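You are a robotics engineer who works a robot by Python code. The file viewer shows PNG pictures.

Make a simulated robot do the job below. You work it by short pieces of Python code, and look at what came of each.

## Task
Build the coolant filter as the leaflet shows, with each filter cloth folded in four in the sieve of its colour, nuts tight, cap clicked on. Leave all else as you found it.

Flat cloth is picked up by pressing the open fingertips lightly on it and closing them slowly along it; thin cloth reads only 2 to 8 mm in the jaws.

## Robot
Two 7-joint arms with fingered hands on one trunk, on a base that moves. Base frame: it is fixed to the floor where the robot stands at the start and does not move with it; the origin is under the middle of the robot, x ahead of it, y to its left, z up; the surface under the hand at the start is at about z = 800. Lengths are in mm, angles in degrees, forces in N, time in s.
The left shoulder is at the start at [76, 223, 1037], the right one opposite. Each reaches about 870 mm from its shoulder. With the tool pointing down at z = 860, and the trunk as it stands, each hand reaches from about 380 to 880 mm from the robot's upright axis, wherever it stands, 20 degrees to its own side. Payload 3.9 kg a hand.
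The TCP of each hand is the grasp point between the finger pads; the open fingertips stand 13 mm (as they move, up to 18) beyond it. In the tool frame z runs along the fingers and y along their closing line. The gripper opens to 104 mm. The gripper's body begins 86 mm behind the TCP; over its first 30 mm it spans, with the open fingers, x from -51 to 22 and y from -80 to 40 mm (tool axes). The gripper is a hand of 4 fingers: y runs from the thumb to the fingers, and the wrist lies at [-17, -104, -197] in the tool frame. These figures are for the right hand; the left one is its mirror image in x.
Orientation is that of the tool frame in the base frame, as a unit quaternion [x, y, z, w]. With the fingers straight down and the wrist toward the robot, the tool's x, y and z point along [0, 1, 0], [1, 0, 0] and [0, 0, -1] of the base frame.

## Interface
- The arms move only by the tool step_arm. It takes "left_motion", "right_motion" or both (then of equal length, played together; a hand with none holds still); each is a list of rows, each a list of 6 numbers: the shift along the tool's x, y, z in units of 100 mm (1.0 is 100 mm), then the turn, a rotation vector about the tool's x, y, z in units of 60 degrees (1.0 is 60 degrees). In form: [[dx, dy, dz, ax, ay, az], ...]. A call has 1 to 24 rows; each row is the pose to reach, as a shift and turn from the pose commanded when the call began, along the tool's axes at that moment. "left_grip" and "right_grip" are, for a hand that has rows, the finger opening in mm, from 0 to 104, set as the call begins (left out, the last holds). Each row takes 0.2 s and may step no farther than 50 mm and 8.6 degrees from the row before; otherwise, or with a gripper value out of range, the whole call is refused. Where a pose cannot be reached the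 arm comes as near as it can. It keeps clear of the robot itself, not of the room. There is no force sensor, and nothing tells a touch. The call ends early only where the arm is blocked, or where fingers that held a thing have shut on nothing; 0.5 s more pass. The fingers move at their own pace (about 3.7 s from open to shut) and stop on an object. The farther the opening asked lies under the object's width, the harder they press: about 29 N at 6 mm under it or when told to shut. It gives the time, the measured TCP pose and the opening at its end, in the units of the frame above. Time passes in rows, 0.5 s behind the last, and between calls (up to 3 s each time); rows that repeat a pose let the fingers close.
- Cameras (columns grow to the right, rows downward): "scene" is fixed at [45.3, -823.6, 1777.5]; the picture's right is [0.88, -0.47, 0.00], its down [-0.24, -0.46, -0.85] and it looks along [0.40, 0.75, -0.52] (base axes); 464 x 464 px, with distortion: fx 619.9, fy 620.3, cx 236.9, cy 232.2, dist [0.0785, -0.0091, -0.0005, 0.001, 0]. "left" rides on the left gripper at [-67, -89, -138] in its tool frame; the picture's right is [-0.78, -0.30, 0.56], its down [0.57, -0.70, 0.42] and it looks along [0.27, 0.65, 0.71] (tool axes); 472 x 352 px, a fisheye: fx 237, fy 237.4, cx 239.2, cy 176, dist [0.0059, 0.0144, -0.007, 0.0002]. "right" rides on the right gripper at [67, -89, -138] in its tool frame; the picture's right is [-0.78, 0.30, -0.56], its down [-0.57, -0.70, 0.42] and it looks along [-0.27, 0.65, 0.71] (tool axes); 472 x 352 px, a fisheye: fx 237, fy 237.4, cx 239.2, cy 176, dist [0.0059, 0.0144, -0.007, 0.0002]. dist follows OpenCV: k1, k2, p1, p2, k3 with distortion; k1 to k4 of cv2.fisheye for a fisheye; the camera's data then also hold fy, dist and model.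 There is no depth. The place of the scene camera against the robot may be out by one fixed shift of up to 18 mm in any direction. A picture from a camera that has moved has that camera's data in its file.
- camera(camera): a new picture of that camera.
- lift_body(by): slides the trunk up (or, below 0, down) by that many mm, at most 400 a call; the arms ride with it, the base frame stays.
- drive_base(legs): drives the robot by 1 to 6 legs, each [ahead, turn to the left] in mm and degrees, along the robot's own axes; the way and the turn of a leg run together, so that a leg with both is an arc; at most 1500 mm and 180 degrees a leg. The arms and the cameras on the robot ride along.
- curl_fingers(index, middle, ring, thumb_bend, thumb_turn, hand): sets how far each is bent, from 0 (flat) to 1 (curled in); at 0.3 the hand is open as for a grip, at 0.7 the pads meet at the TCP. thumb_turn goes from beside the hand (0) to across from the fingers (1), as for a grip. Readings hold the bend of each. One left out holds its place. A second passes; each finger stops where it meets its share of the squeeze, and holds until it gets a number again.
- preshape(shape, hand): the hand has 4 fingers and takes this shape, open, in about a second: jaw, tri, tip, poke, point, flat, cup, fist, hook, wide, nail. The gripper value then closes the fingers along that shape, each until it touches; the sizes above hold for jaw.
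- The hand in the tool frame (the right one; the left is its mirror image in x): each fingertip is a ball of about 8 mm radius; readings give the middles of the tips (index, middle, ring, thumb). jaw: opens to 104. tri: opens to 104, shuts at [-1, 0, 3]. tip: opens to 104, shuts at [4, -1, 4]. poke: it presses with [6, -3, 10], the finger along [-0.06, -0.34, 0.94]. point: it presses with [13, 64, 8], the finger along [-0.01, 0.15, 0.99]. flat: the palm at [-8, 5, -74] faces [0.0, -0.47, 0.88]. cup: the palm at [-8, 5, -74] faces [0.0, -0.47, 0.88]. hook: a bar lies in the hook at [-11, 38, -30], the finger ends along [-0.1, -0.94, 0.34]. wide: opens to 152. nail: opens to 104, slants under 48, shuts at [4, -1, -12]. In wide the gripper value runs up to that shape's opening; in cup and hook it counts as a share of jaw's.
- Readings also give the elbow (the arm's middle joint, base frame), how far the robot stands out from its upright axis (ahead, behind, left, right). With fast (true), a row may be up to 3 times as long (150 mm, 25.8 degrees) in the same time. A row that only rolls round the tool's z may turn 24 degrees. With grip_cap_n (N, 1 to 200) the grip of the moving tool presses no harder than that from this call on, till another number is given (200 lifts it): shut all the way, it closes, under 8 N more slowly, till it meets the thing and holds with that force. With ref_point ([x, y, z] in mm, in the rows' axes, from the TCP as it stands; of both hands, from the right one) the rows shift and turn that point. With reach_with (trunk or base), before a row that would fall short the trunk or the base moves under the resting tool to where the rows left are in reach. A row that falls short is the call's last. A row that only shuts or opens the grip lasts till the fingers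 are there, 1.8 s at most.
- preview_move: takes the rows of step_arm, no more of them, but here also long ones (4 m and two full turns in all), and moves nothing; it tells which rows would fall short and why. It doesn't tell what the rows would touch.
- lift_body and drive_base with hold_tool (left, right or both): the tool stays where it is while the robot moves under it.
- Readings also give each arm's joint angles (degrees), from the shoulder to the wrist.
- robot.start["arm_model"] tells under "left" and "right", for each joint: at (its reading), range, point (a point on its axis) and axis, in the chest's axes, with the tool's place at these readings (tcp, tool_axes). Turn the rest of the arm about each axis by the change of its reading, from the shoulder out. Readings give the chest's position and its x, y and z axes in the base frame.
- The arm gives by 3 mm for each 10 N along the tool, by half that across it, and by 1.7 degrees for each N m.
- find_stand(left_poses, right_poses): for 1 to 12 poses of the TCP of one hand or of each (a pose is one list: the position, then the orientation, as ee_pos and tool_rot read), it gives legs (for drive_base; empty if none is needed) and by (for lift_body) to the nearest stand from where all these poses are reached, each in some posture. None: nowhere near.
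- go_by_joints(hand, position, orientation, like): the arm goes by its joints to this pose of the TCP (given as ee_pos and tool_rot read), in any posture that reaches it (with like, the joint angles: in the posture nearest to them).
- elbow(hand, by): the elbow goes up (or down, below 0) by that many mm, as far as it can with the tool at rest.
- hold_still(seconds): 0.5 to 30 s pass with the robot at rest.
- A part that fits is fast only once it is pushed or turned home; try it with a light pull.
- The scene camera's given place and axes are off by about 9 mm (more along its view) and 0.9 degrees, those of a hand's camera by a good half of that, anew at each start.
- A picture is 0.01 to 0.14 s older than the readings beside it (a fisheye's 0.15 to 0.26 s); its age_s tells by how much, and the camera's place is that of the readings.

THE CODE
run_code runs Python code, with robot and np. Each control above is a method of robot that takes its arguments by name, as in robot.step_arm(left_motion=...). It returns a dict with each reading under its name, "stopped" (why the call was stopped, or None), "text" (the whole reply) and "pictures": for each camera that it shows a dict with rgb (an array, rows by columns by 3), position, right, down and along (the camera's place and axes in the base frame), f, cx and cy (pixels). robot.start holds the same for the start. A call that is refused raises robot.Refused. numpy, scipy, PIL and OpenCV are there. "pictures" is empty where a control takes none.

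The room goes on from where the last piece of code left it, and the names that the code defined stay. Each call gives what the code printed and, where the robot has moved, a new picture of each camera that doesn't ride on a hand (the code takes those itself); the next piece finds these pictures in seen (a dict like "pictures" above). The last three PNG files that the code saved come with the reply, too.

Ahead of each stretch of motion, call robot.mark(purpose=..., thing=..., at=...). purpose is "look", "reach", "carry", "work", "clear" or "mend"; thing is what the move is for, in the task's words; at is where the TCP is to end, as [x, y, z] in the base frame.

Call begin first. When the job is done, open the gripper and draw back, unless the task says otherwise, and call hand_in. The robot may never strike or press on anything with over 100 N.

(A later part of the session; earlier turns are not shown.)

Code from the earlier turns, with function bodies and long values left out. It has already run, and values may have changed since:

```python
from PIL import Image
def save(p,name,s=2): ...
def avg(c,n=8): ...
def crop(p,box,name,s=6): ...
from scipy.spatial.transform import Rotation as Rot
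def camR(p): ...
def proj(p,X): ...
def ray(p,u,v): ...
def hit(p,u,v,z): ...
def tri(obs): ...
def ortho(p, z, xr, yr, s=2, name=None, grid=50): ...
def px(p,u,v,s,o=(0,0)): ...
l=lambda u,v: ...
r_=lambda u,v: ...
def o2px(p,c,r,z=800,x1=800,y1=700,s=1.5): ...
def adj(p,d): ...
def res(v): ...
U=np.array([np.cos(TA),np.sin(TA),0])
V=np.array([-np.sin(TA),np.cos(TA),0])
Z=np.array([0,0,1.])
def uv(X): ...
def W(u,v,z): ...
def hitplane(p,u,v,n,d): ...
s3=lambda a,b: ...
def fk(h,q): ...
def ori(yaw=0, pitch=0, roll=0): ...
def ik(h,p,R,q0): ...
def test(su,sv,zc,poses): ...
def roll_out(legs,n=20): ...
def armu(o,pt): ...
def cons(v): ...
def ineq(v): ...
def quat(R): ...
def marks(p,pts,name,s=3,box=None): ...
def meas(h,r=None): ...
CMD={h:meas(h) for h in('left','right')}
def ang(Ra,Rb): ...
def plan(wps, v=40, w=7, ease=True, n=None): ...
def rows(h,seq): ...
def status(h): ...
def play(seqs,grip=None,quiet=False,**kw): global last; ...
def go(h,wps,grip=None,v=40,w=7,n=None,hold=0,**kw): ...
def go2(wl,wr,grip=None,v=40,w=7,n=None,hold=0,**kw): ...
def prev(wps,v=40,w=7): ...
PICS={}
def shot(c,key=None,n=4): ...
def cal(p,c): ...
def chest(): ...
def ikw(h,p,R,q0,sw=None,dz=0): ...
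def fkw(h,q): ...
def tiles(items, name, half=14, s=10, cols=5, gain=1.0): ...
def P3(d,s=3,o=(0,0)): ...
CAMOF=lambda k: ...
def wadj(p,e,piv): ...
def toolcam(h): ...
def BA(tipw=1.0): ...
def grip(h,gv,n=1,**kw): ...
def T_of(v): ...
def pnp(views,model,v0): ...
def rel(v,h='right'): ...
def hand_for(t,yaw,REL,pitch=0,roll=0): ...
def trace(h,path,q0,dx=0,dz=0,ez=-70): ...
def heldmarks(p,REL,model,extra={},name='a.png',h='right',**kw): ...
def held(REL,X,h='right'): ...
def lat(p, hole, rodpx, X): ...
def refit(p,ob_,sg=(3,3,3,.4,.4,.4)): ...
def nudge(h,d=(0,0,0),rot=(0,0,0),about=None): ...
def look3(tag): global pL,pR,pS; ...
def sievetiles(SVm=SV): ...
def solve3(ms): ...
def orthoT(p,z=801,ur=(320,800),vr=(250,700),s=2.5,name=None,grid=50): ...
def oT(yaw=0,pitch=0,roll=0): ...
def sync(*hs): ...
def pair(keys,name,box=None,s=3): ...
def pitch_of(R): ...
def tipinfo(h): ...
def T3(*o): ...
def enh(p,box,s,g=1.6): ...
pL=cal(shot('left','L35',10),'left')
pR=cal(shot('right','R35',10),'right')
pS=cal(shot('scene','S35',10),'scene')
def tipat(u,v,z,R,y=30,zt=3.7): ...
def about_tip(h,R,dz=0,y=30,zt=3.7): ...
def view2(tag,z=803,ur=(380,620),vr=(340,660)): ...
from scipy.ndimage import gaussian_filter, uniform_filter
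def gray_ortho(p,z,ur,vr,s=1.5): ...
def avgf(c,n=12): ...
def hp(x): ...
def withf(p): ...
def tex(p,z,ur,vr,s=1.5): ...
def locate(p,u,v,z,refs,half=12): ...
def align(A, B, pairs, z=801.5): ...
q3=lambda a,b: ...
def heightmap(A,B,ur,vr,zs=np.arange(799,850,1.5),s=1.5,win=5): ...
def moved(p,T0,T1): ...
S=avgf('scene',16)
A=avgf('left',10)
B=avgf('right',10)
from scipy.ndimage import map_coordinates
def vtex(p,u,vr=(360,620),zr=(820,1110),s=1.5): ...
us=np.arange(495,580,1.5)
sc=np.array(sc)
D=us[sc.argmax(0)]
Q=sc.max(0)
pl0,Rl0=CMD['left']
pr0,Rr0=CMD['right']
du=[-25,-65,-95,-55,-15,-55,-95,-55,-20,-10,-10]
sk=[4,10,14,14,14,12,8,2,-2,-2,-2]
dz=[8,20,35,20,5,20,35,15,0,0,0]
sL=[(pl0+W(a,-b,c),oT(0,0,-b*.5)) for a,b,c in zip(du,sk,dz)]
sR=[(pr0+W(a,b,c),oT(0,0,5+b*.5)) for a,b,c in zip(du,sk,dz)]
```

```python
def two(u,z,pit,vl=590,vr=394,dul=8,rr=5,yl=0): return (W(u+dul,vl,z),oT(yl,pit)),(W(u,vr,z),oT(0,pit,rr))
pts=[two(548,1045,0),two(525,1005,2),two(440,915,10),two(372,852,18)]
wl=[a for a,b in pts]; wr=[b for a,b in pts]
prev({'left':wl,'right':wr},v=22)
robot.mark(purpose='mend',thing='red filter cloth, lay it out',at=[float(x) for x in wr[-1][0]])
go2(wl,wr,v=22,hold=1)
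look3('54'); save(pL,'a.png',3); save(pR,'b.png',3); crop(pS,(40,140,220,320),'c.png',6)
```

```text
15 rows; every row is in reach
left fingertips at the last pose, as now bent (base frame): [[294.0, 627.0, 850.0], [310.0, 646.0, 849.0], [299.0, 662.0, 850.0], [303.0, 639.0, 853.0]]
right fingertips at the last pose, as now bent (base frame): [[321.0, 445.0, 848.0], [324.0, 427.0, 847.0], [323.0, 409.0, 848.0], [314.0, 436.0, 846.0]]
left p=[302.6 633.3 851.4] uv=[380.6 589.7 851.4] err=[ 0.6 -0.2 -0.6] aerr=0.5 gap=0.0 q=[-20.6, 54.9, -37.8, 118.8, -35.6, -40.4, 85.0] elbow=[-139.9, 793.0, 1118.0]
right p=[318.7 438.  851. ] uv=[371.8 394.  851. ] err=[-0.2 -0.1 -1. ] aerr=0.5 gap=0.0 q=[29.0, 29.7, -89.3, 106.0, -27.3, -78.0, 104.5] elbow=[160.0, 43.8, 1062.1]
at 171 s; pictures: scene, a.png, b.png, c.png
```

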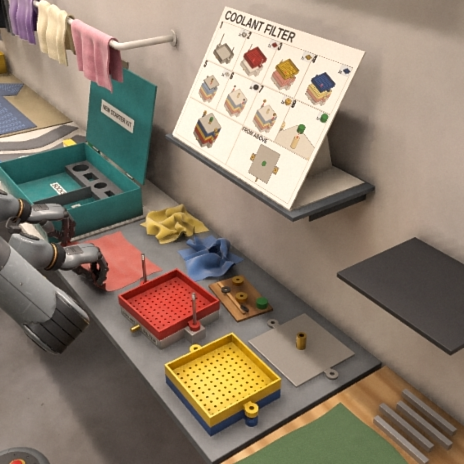

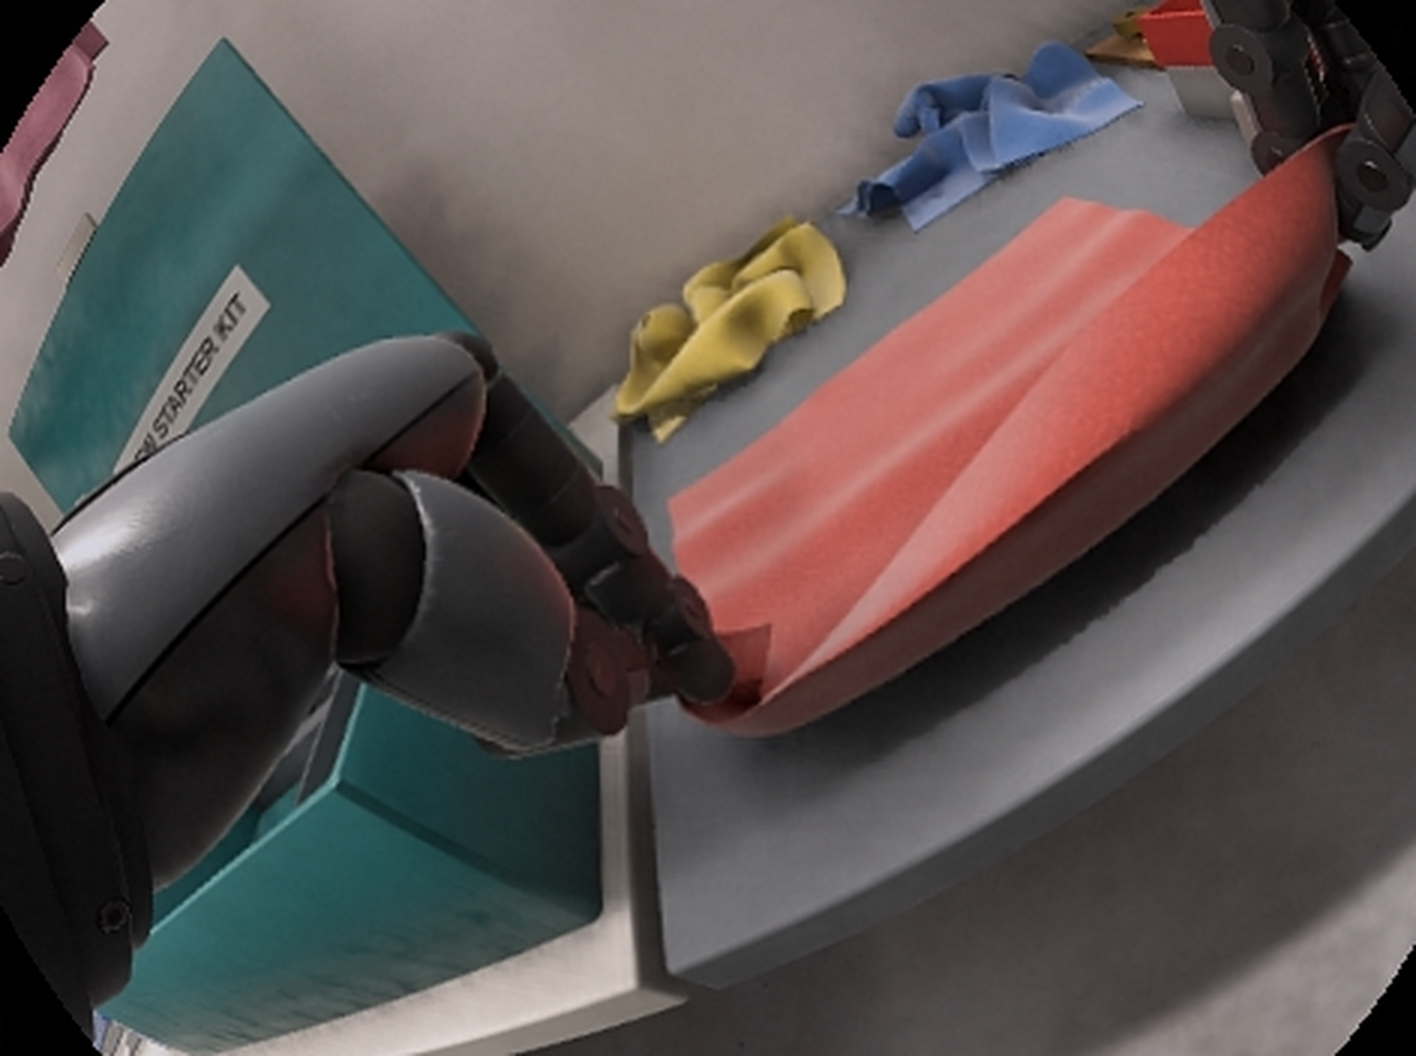

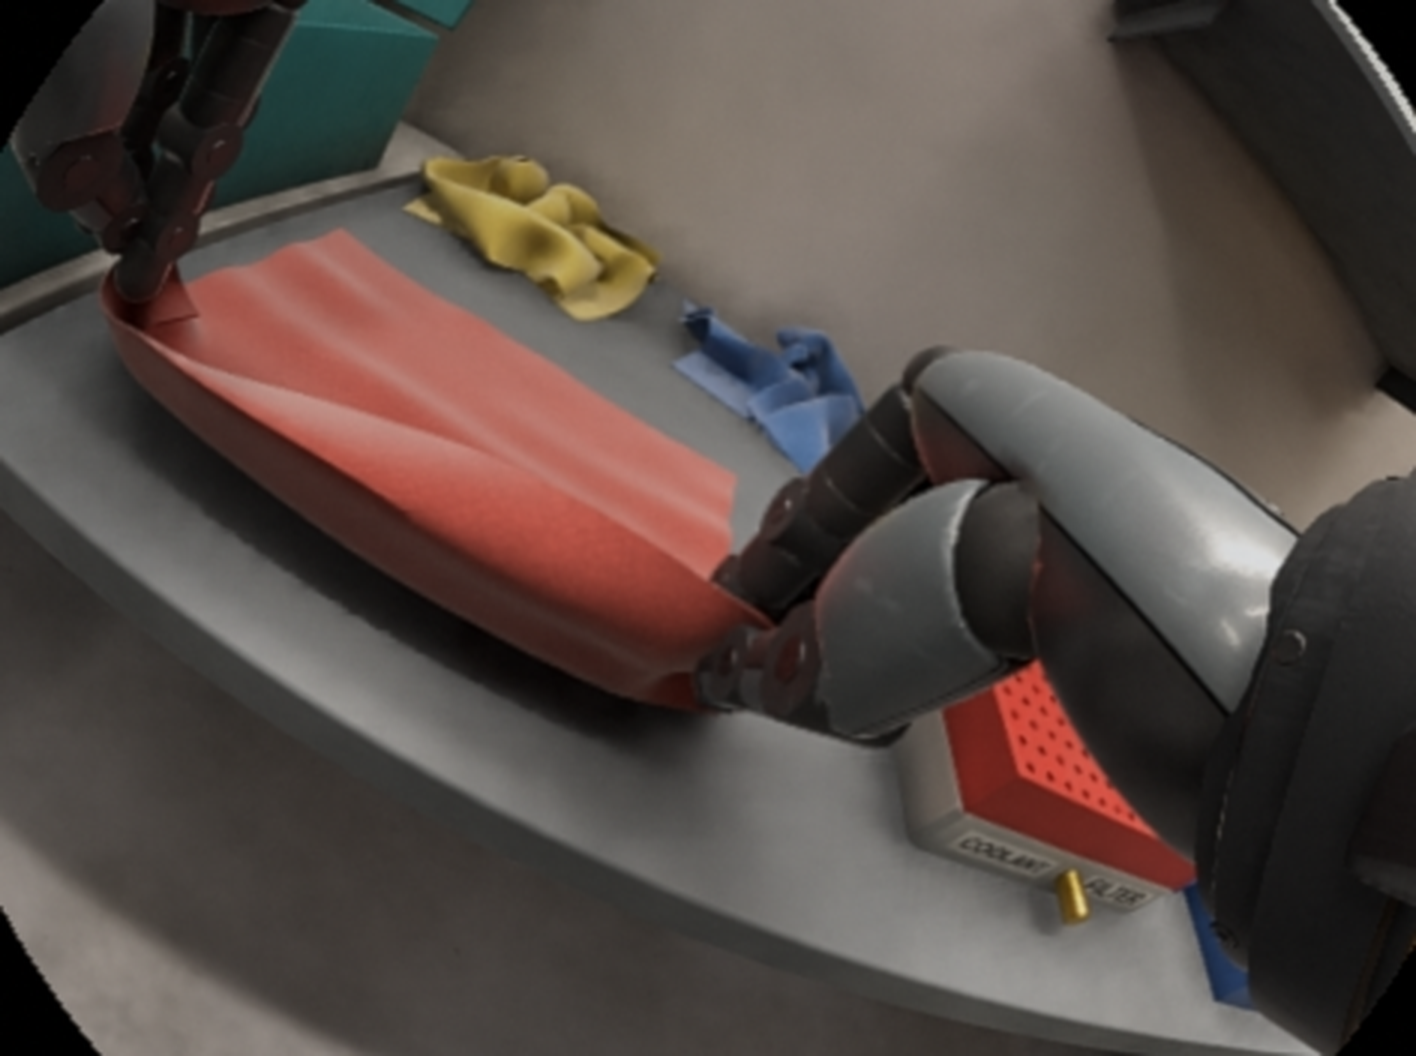

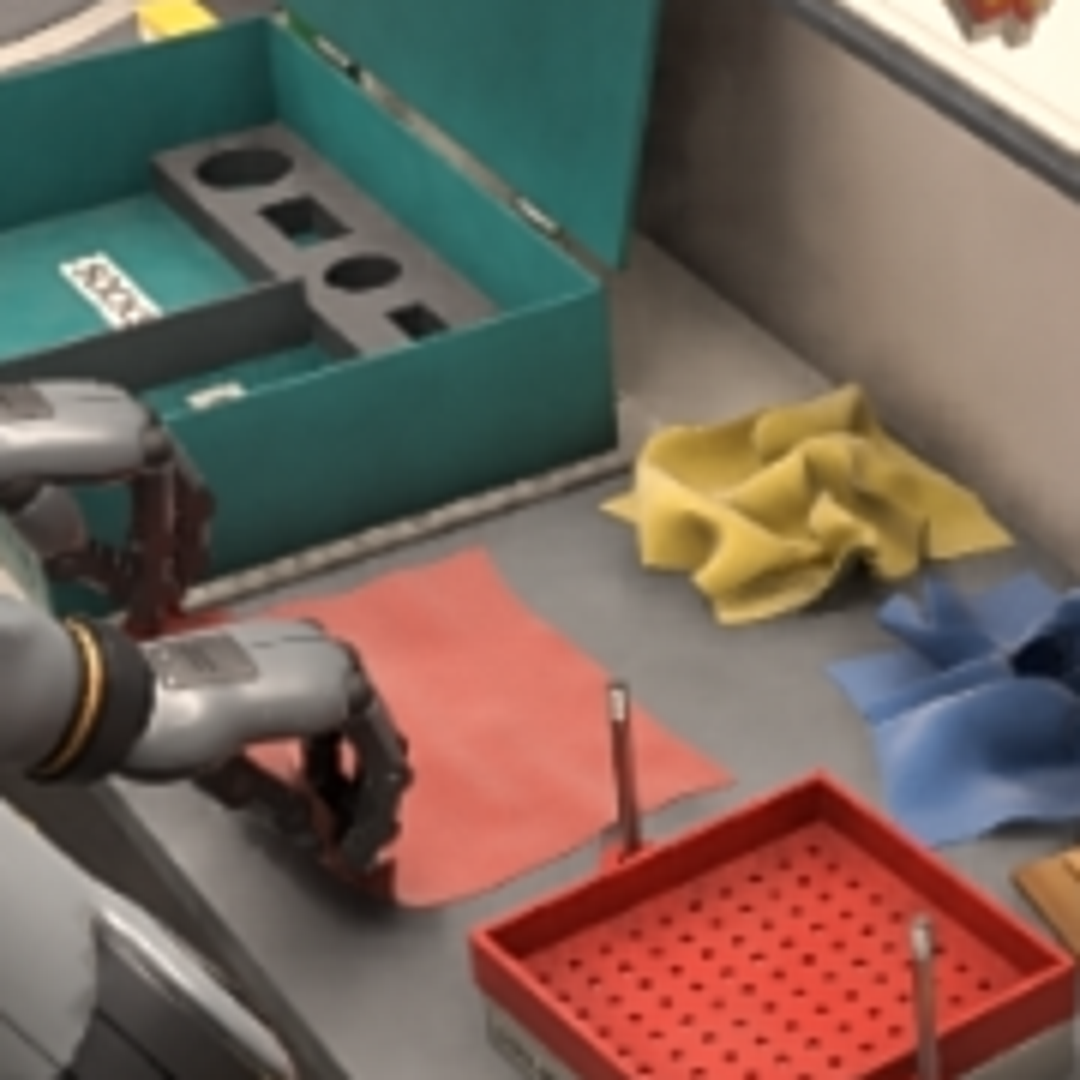

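```python
o=(40,140)
for nm,l,r,s_ in [('FL',(668,503),(343,229),(484,546)),('FR',(1068,197),(735,478),(735,780))]:
    print(nm,uv(hit(*px(pL,*l,3),803)),uv(hit(*px(pR,*r,3),803)),uv(hit(*px(pS,*s_,6,o),803)),T3(px(pL,*l,3),px(pR,*r,3),px(pS,*s_,6,o)))
print('held corner L',T3(px(pR,200,316,3),px(pL,770,625,3)))
for l,r in [((1000,450),(400,410)),((1100,330),(500,460))]: pass
a=orthoT(pL,803,ur=(330,620),vr=(330,660),s=2.2,grid=20); b=orthoT(pR,803,ur=(330,620),vr=(330,660),s=2.2,grid=20); c=orthoT(pS,803,ur=(330,620),vr=(330,660),s=2.2,grid=20)
Image.fromarray(np.hstack([a,b])).save('b.png'); Image.fromarray(c).save('c.png')
```

```text
FL [550.5 623.7 803. ] [545.4 621.4 803. ] [550.9 622.3 803. ] (array([551.7, 624.5, 801.2]), array([1.1, 1.3, 0.3]))
FR [559.8 377.4 803. ] [547.6 383.5 803. ] [554.8 379.7 803. ] (array([554.9, 380.7, 802.4]), array([3. , 3.1, 0.4]))
held corner L (array([387.1, 571.6, 837.7]), array([1.8, 1.8]))
at 171 s; pictures: b.png, c.png
```

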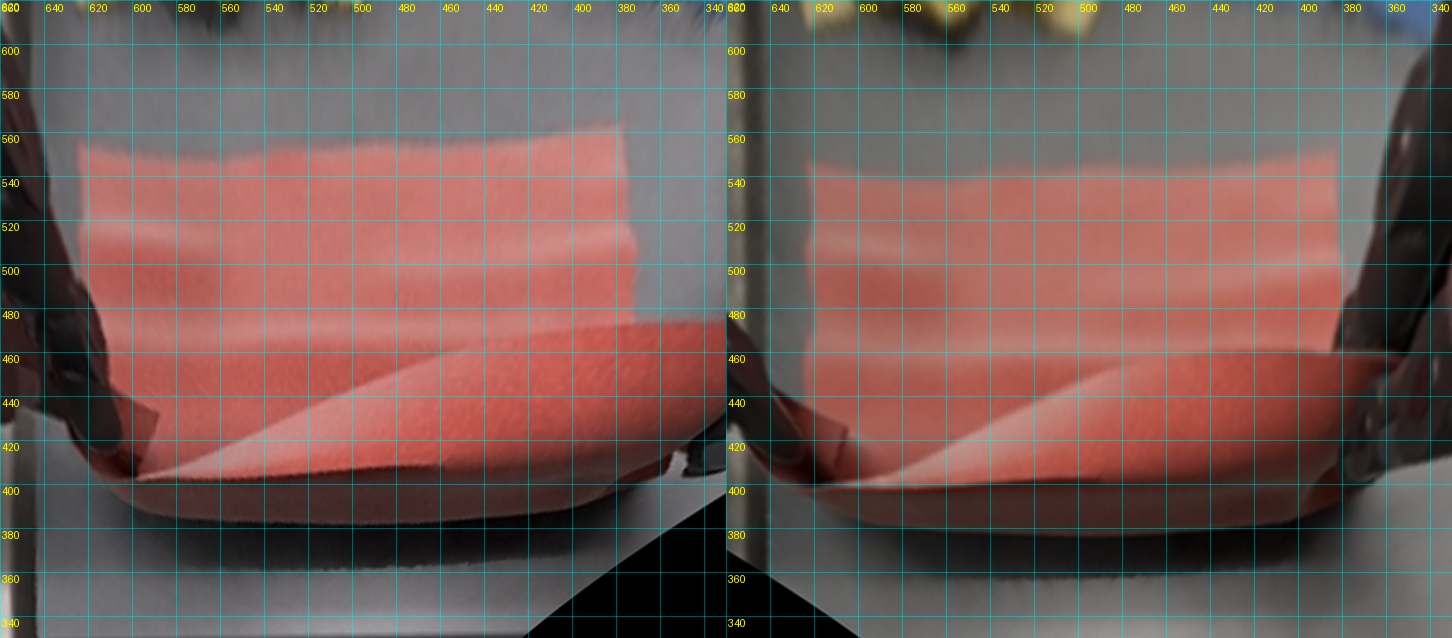

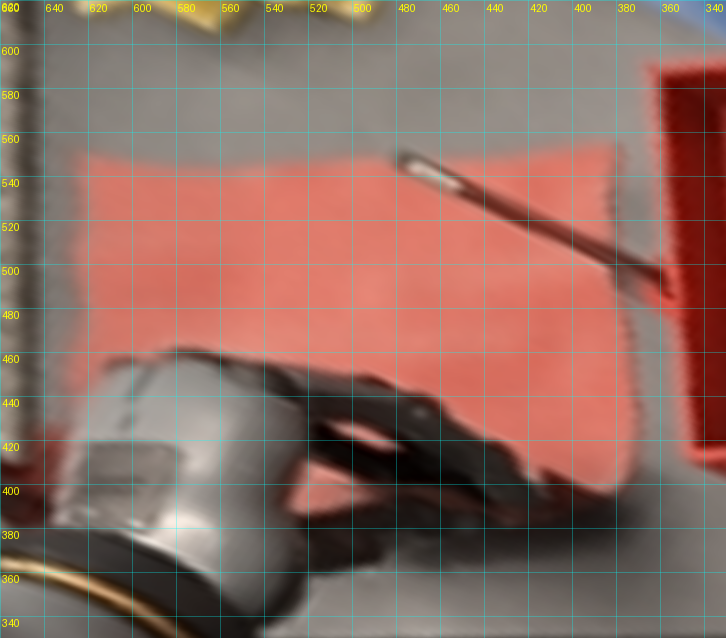

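```python
def tilt(R,deg): return Rot.from_rotvec(-V*np.radians(deg)).as_matrix()@R
print(ang(tilt(oT(0),-25),oT(0,-25)))
wr=[(W(408,394,880),oT(0,5,5)),(W(468,394,873),oT(0,-12,5)),(W(508,394,846),oT(0,-22,5)),(W(522,394,830),oT(0,-25,5))]
wl=[(W(420,591,886),tilt(oT(10),5)),(W(482,591,880),tilt(oT(25),-10)),(W(524,592,852),tilt(oT(36),-18)),(W(539,592,836),tilt(oT(40),-20))]
for a,b in zip(wl,wr):
    wa=a[0]+a[1]@[17,-104,-197]; wb=b[0]+b[1]@[-17,-104,-197]; ca=a[0]+a[1]@[-67,-89,-138]; cb=b[0]+b[1]@[67,-89,-138]
    print('wrists',uv(wa),uv(wb),'cams',round(np.linalg.norm(ca-cb)),round(np.linalg.norm(wa-cb)),round(np.linalg.norm(wb-ca)))
prev({'left':wl,'right':wr},v=18,w=5)
```

```text
3.0151888062158794e-15
wrists [ 297.9  589.7 1073.1] [ 287.4  359.9 1065. ] cams 66 153 163
wrists [ 416.3  562.5 1091.6] [ 406.8  359.9 1085.1] cams 62 129 153
wrists [ 495.4  544.6 1068.4] [ 484.5  359.9 1065.5] cams 70 112 154
wrists [ 521.2  538.2 1052.1] [ 510.1  359.9 1050.5] cams 74 107 154
13 rows; every row is in reach
left fingertips at the last pose, as now bent (base frame): [[458.0, 646.0, 837.0], [455.0, 669.0, 830.0], [439.0, 676.0, 840.0], [458.0, 661.0, 836.0]]
right fingertips at the last pose, as now bent (base frame): [[467.0, 464.0, 824.0], [469.0, 446.0, 822.0], [470.0, 427.0, 826.0], [461.0, 454.0, 828.0]]
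at 172 s; pictures: scene
```

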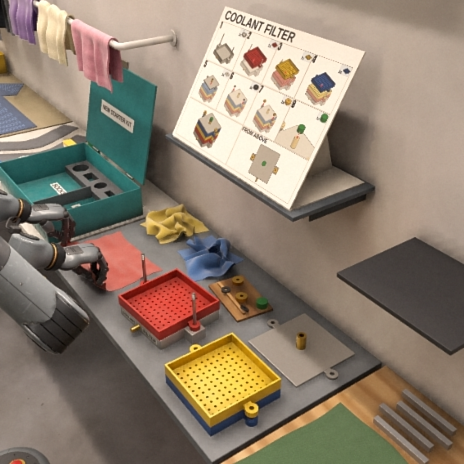

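```python
wl=[(W(420,591,886),tilt(oT(8),5)),(W(482,591,880),tilt(oT(20),-10)),(W(524,591,852),tilt(oT(30),-18)),(W(539,591,836),tilt(oT(33),-20))]
robot.mark(purpose='work',thing='red filter cloth, first fold',at=[float(x) for x in wr[-1][0]])
go2(wl,wr,v=18,w=5,hold=1)
look3('55'); save(pL,'a.png',3); save(pR,'b.png',3); crop(pS,(40,140,220,320),'c.png',6)
```

```text
left p=[459.8 654.8 834.6] uv=[539.3 591.1 834.6] err=[ 0.3  0.1 -1.4] aerr=0.4 gap=0.0 q=[31.3, 33.7, -44.6, 80.7, 23.7, -86.8, 70.6] elbow=[114.0, 722.1, 1091.0]
right p=[467.  456.8 828.4] uv=[521.3 393.8 828.4] err=[-0.7 -0.3 -1.6] aerr=0.4 gap=0.0 q=[50.7, 13.7, -65.7, 66.9, 44.3, -69.8, 62.6] elbow=[244.0, 152.9, 1120.2]
at 175 s; pictures: scene, a.png, b.png, c.png
```

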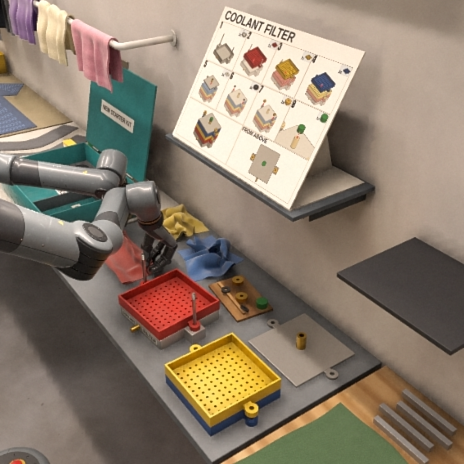

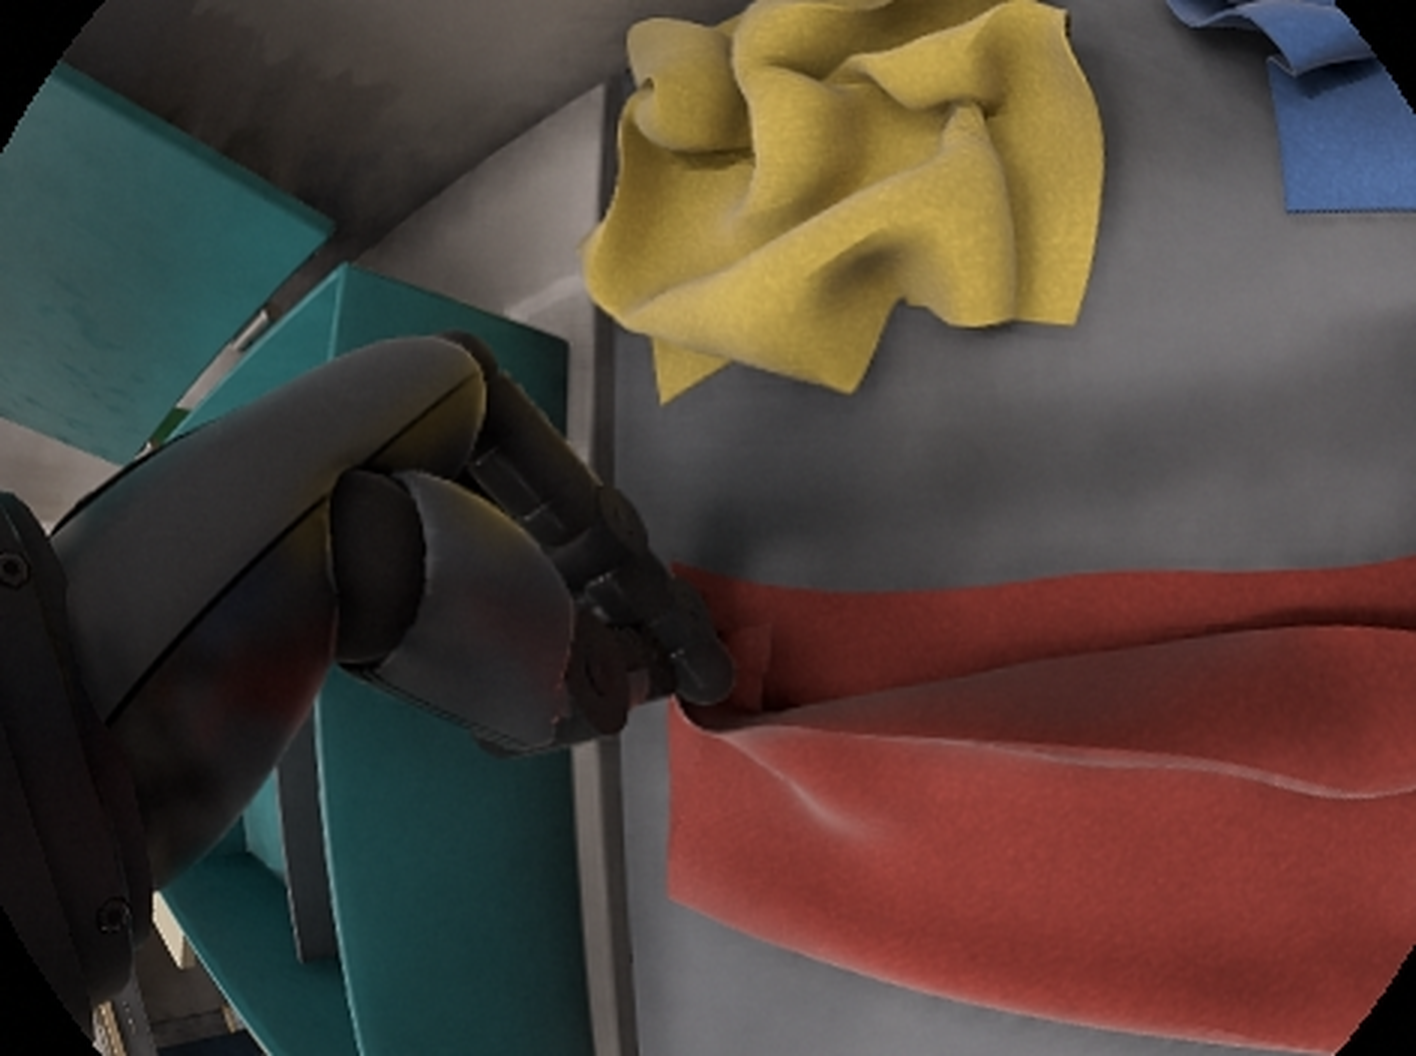

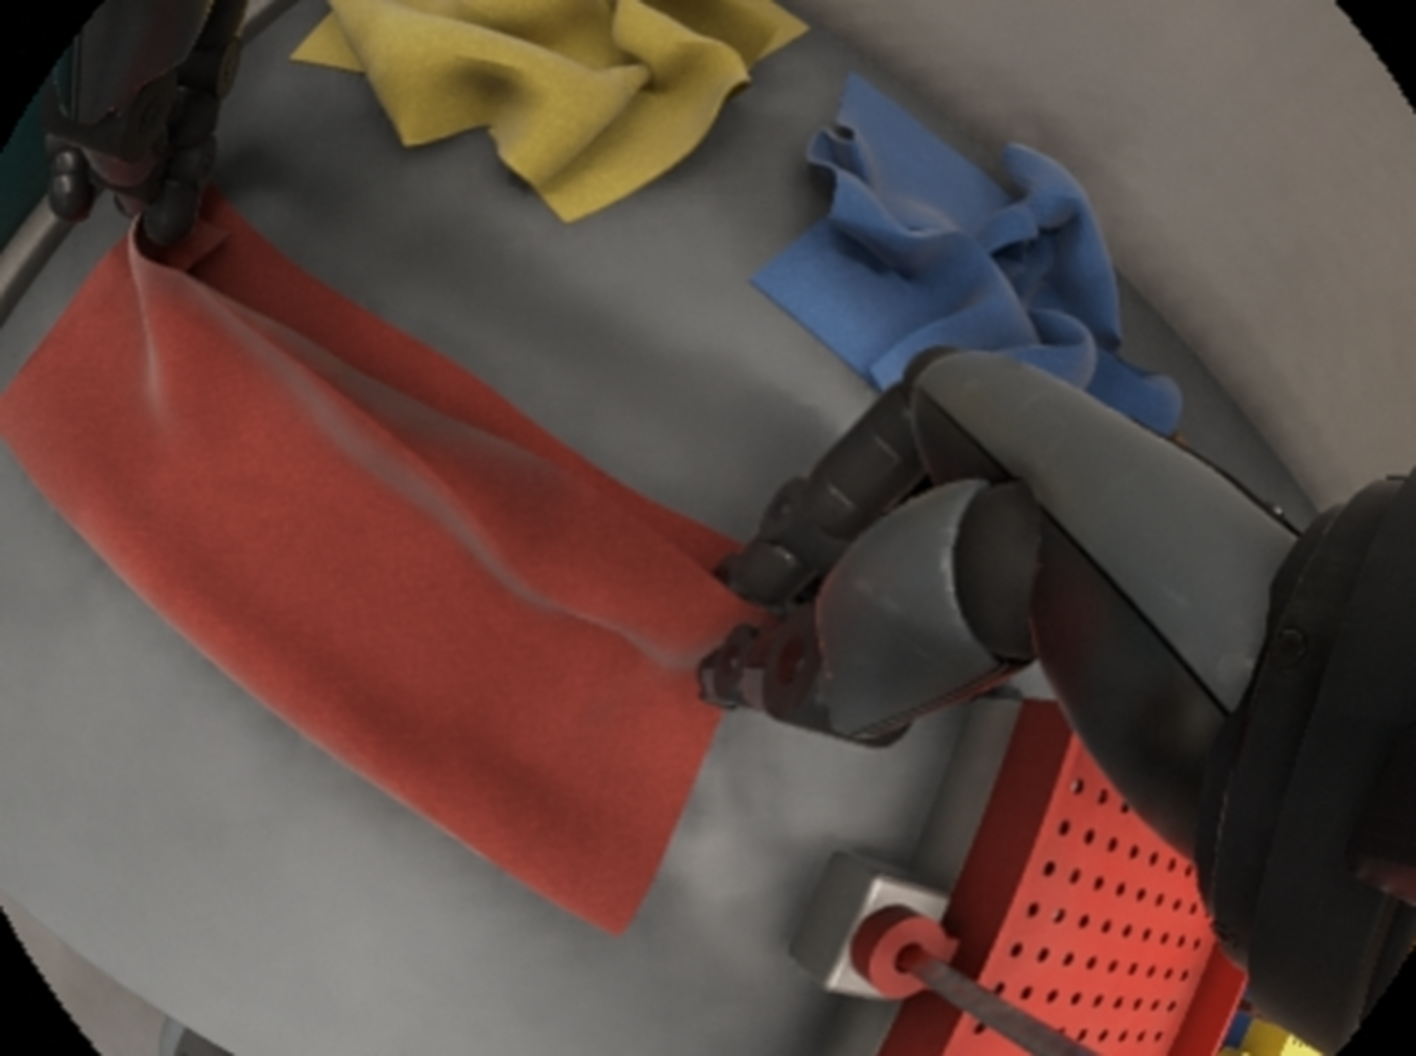

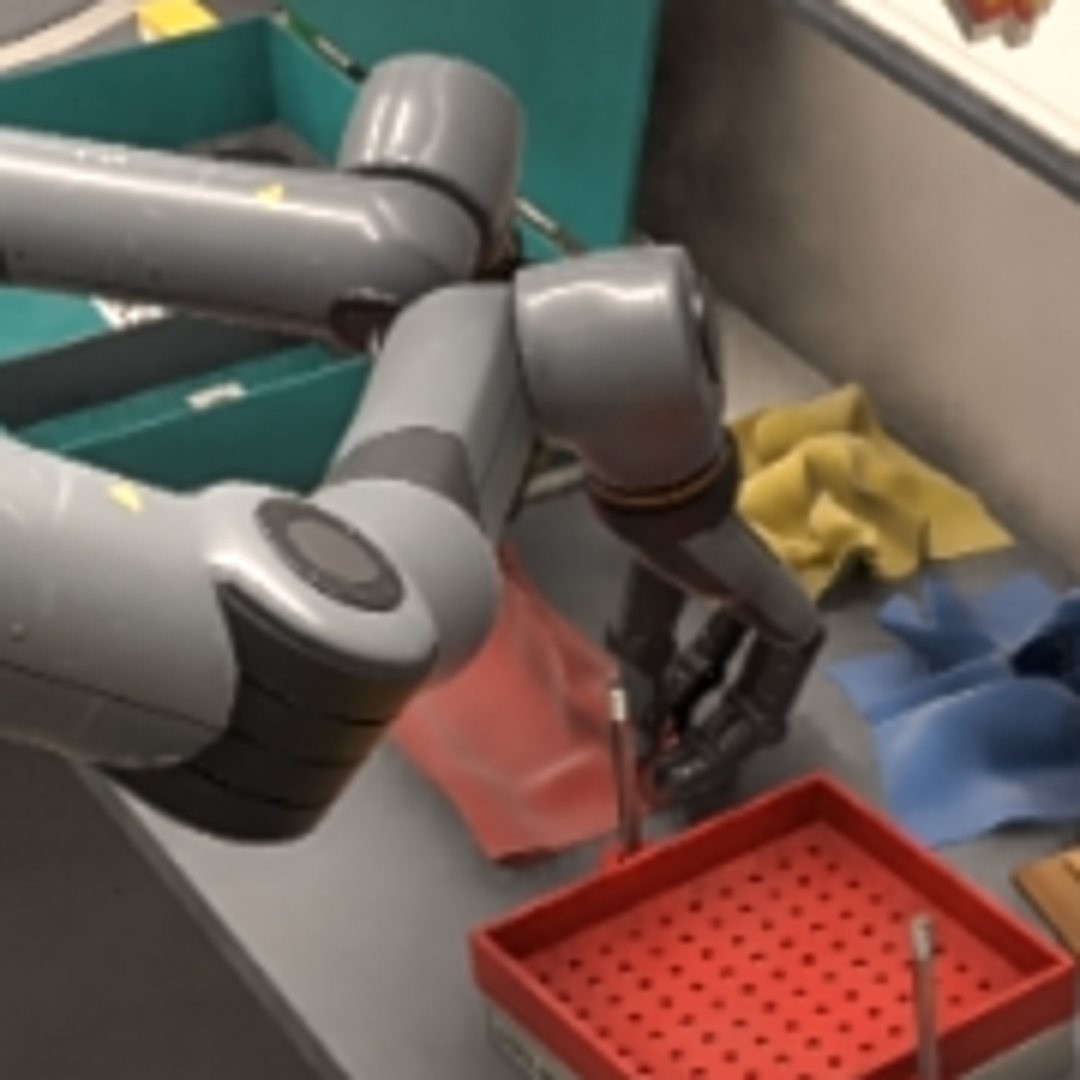

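```python
print('fold L',uv(hit(*px(pL,668,897,3),808)),uv(hit(*px(pR,0,410,3),808)))
print('fold R',uv(hit(*px(pR,620,937,3),808)),uv(hit(*px(pS,497,862,6,(40,140)),806)))
print('fold mid',uv(hit(*px(pL,1100,1020,3),808)),uv(hit(*px(pR,250,690,3),808)))
print('FL',uv(hit(*px(pL,672,560,3),803)),uv(hit(*px(pR,215,187,3),803)))
print('held corner',T3(px(pR,231,234,3),px(pL,768,624,3)))
A=avgf('left',8); B=avgf('right',8)
Hm,Q=heightmap(A,B,(410,570),(380,630),zs=np.arange(799,850,1.5))
print(Hm.shape)
print('v   ',' '.join(f'{v:4d}' for v in range(620,380,-15)))
for u_ in range(560,415,-8): print(u_,' ',' '.join(f"{Hm[int((570-u_)*1.5),int((630-v)*1.5)]:4.0f}" if Q[int((570-u_)*1.5),int((630-v)*1.5)]>.5 else '   .' for v in range(620,380,-15)))
a=orthoT(A,812,ur=(400,600),vr=(350,650),s=2.5,grid=20); b=orthoT(B,812,ur=(400,600),vr=(350,650),s=2.5,grid=20)
Image.fromarray(np.hstack([a,b])).save('b.png')
```

```text
fold L [462.1 622.2 808. ] [462.1 617.7 808. ]
fold R [434.9 374.8 808. ] [440.5 381.5 806. ]
fold mid [448.4 493.6 808. ] [445.6 496.7 808. ]
FL [567.  620.7 803. ] [558.6 604.3 803. ]
held corner (array([547.3, 584. , 807.1]), array([0.7, 0.7]))
(240, 375)
v     620  605  590  575  560  545  530  515  500  485  470  455  440  425  410  395
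560      .    .  847  811    .    .    .    .    .  817    .  799  820    .    .    .
552      .    .    .    .    .    .    .    .    .    .    .    .    .    .    .    .
544      .    .  808    .    .    .    .    .  836  835    .  822  824    .    .    .
536      .    .    .    .    .  818  812  804  804  808  812    .    .    .    .    .
528      .    .    .    .  820  841  846  848    .    .    .    .    .    .    .    .
520    832  835    .    .  810  832  832  832    .  832  830    .    .    .    .    .
512    841    .  816  814  811    .    .    .  812    .    .    .    .    .    .    .
504    841    .    .  810  808  800  799  799    .    .    .  816    .    .    .    .
496      .    .    .  804  804  799  799  799  799  799  799    .    .    .    .    .
488      .    .    .  799  799  799    .  799  799  799  799  800    .    .    .    .
480      .    .    .  799  799  799  799  799  799  799  799  800    .    .    .    .
472    799  799  800  799  799  800  799  800  800  800  800  802    .    .    .    .
464      .  800  802  804  805  805  805  804  805    .  806    .    .    .    .    .
456      .    .  800    .    .  806  808  808  810  811  811  811    .    .    .    .
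448      .    .  799  800  802  804  802  804  805  820    .  810    .    .    .    .
440      .    .  799  800  802    .  802  804  804  822    .  814    .    .    .    .
432      .    .    .    .    .  811  802    .    .    .    .    .    .    .    .    .
424      .    .    .    .    .    .    .    .    .    .    .    .    .    .    .    .
416      .    .    .    .    .    .    .    .    .    .    .    .    .    .    .    .
at 179 s; pictures: b.png
```

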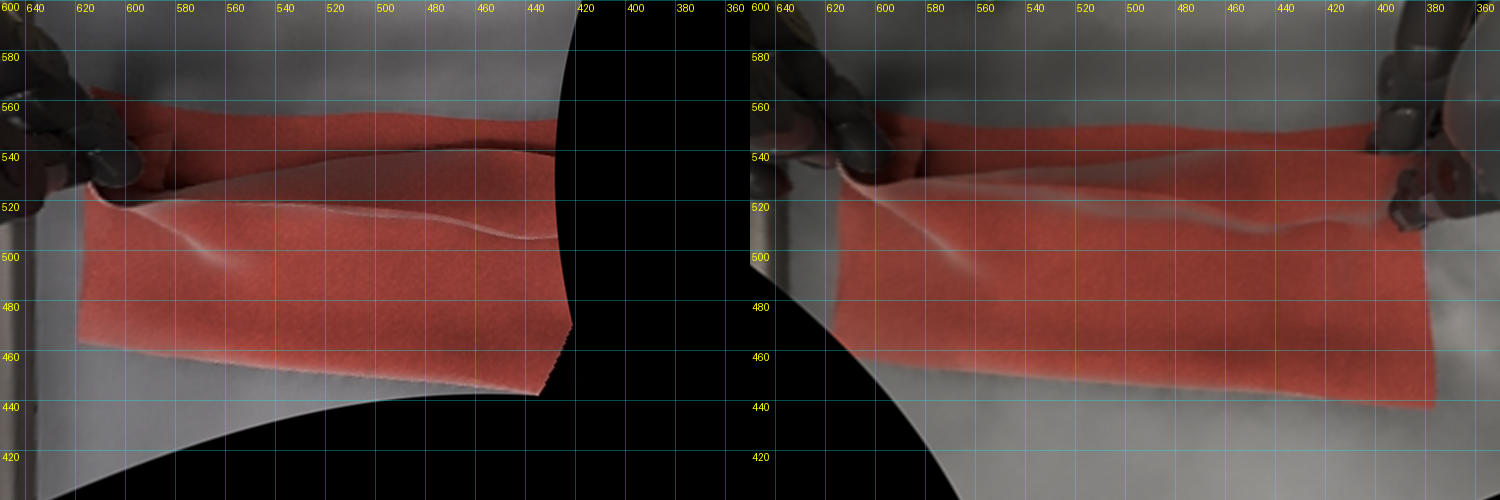

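```python
pl,Rl=CMD['left']; pr,Rr=CMD['right']
sL=[(pl,Rl)]*6+[(pl+W(a,b,c),Rl) for a,b,c in [(2,1,1),(7,3,3),(14,5,8),(20,5,18),(24,3,36),(24,0,60),(20,-4,80)]]
sR=[(pr+W(0,0,min(i,2)*1.0),Rr) for i in range(6)]+[(pr+W(a,b,c),Rr) for a,b,c in [(3,0,2),(10,0,3),(19,0,5),(27,0,14),(31,0,34),(30,0,60),(26,0,82)]]
robot.mark(purpose='clear',thing='red filter cloth',at=[float(x) for x in sR[-1][0]])
play({'left':sL,'right':sR},{'left':26,'right':26})
look3('56'); save(pL,'a.png',3); save(pR,'b.png',3); crop(pS,(40,140,220,320),'c.png',6)
```

```text
left p=[480.3 654.8 914.7] uv=[559.6 588.5 914.7] err=[ 0.4  1.5 -1.3] aerr=0.2 gap=26.5 q=[36.6, 35.9, -40.9, 85.8, 27.9, -95.8, 68.5] elbow=[135.0, 730.2, 1113.9]
right p=[493.7 459.4 910.1] uv=[548.1 392.9 910.1] err=[ 0.2 -1.  -1.9] aerr=0.3 gap=28.2 q=[57.1, 16.4, -61.2, 71.1, 49.3, -77.7, 61.6] elbow=[266.0, 151.0, 1151.9]
at 183 s; pictures: scene, a.png, b.png, c.png
```

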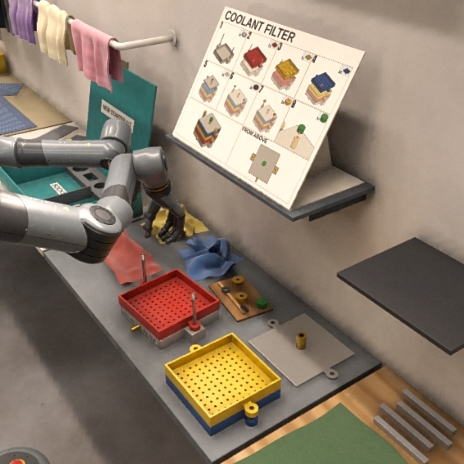

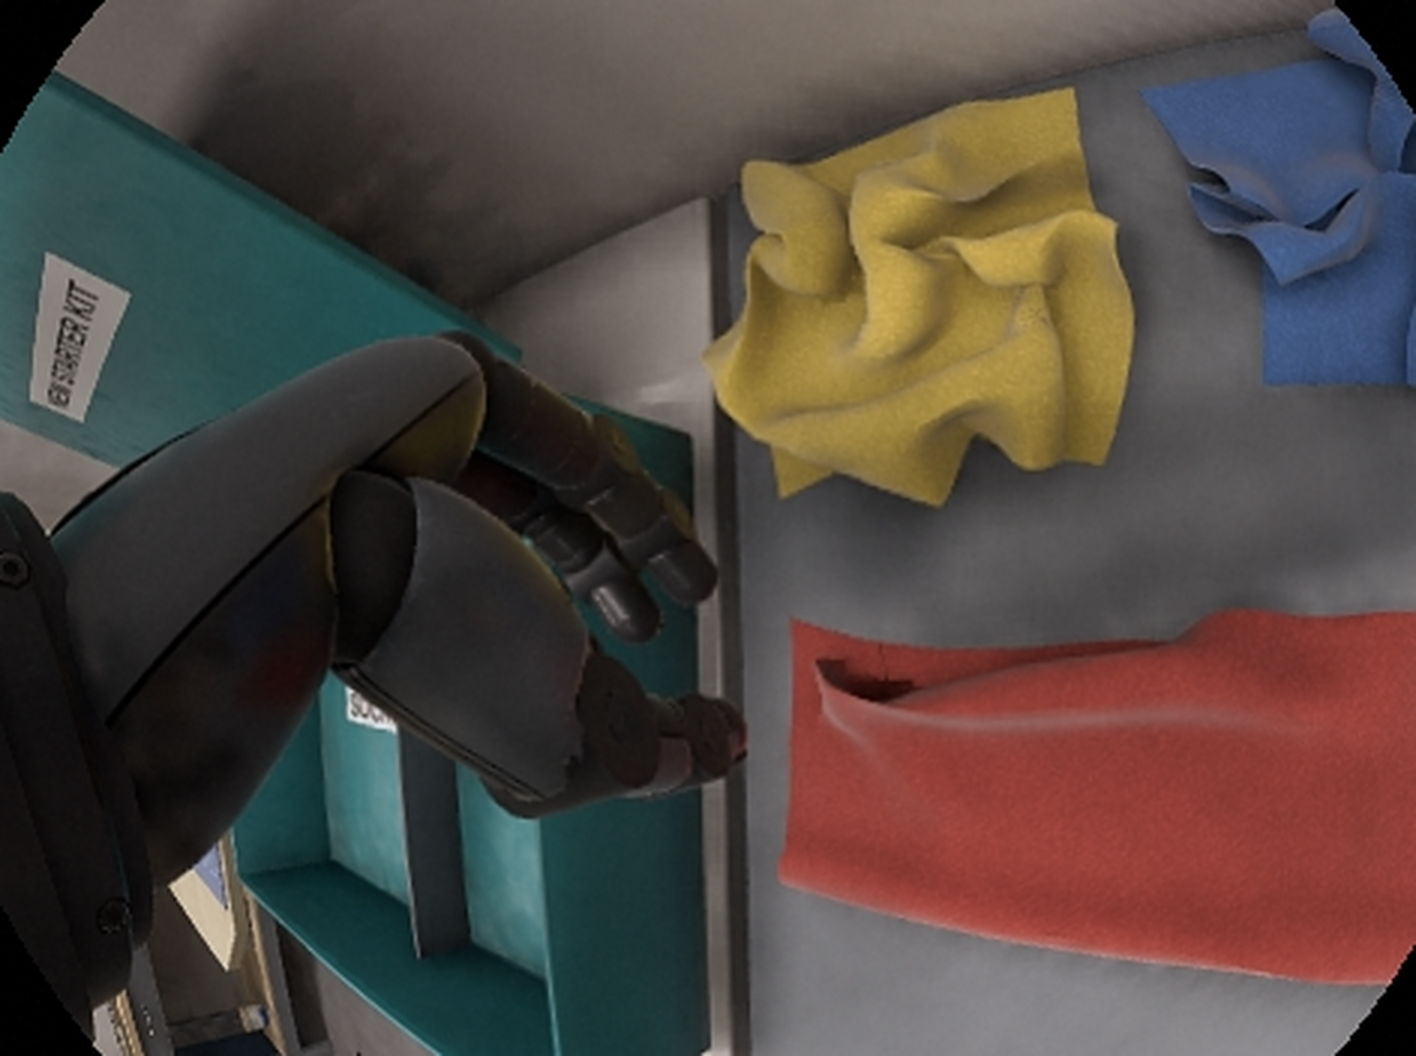

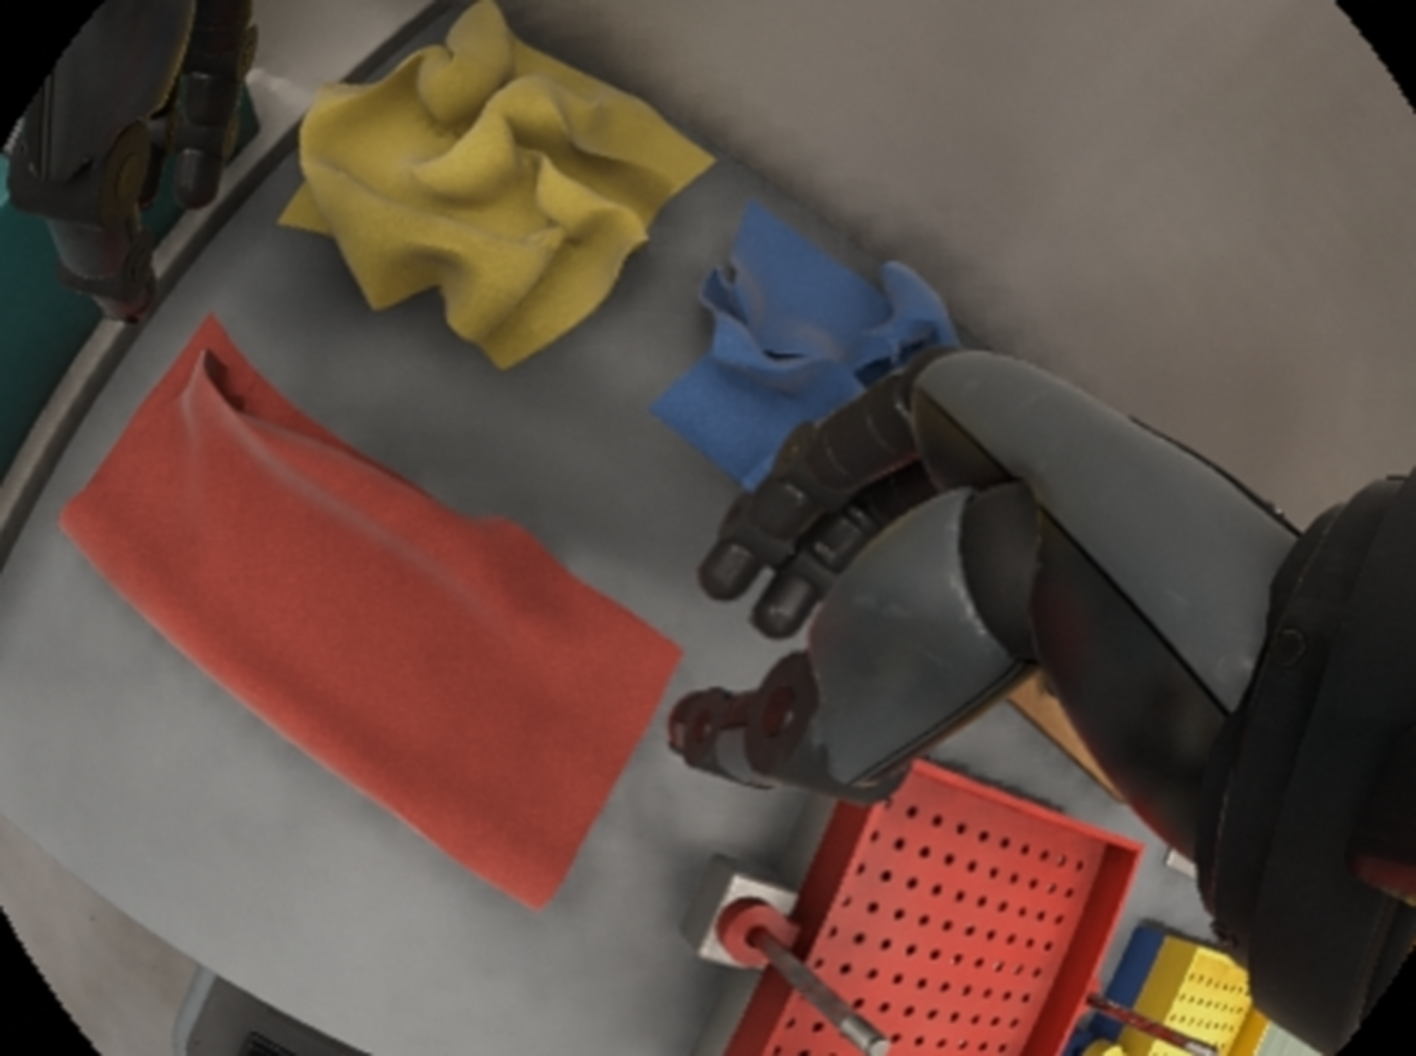

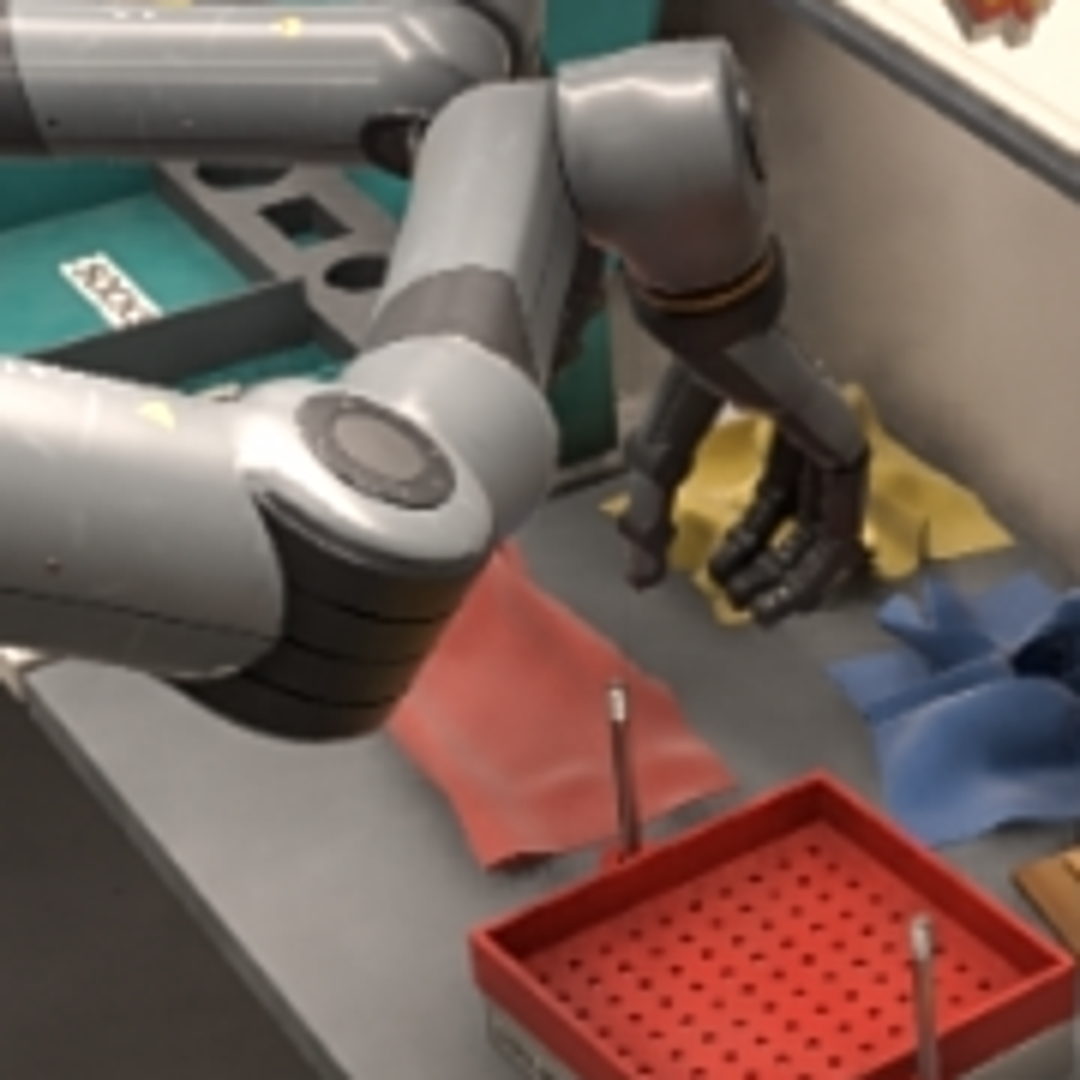

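```python
A=avgf('left',8); B=avgf('right',8); PICS['A56']=A; PICS['B56']=B
a=orthoT(A,805,ur=(400,600),vr=(350,650),s=2.8,grid=20); b=orthoT(B,805,ur=(400,600),vr=(350,650),s=2.8,grid=20)
Image.fromarray(np.hstack([a,b])).save('b.png')
Image.fromarray(np.hstack([enh(A,(250,190,330,270),9),enh(B,(40,95,120,175),9)])).save('a.png')
for nm,l,r in [('FL',(793,617),(211,312)),('NL',(778,880),(58,520)),('curltop',(818,660),(206,350)),('corner',(881,644),(252,374))]: print(nm,T3(px(pL,*l,3),px(pR,*r,3)))
print('FR',uv(hit(*px(pR,683,652,3),804)),'NR',uv(hit(*px(pR,540,911,3),808)))
```

```text
FL (array([568.3, 636.5, 779.1]), array([1.1, 1.1]))
NL (array([453.8, 636. , 794.8]), array([0.1, 0.1]))
curltop (array([550.9, 614.3, 798.9]), array([1., 1.]))
corner (array([555.7, 592.6, 788.3]), array([2.3, 2.3]))
FR [552.7 376.3 804. ] NR [432.3 376.8 808. ]
at 183 s; pictures: b.png, a.png
```

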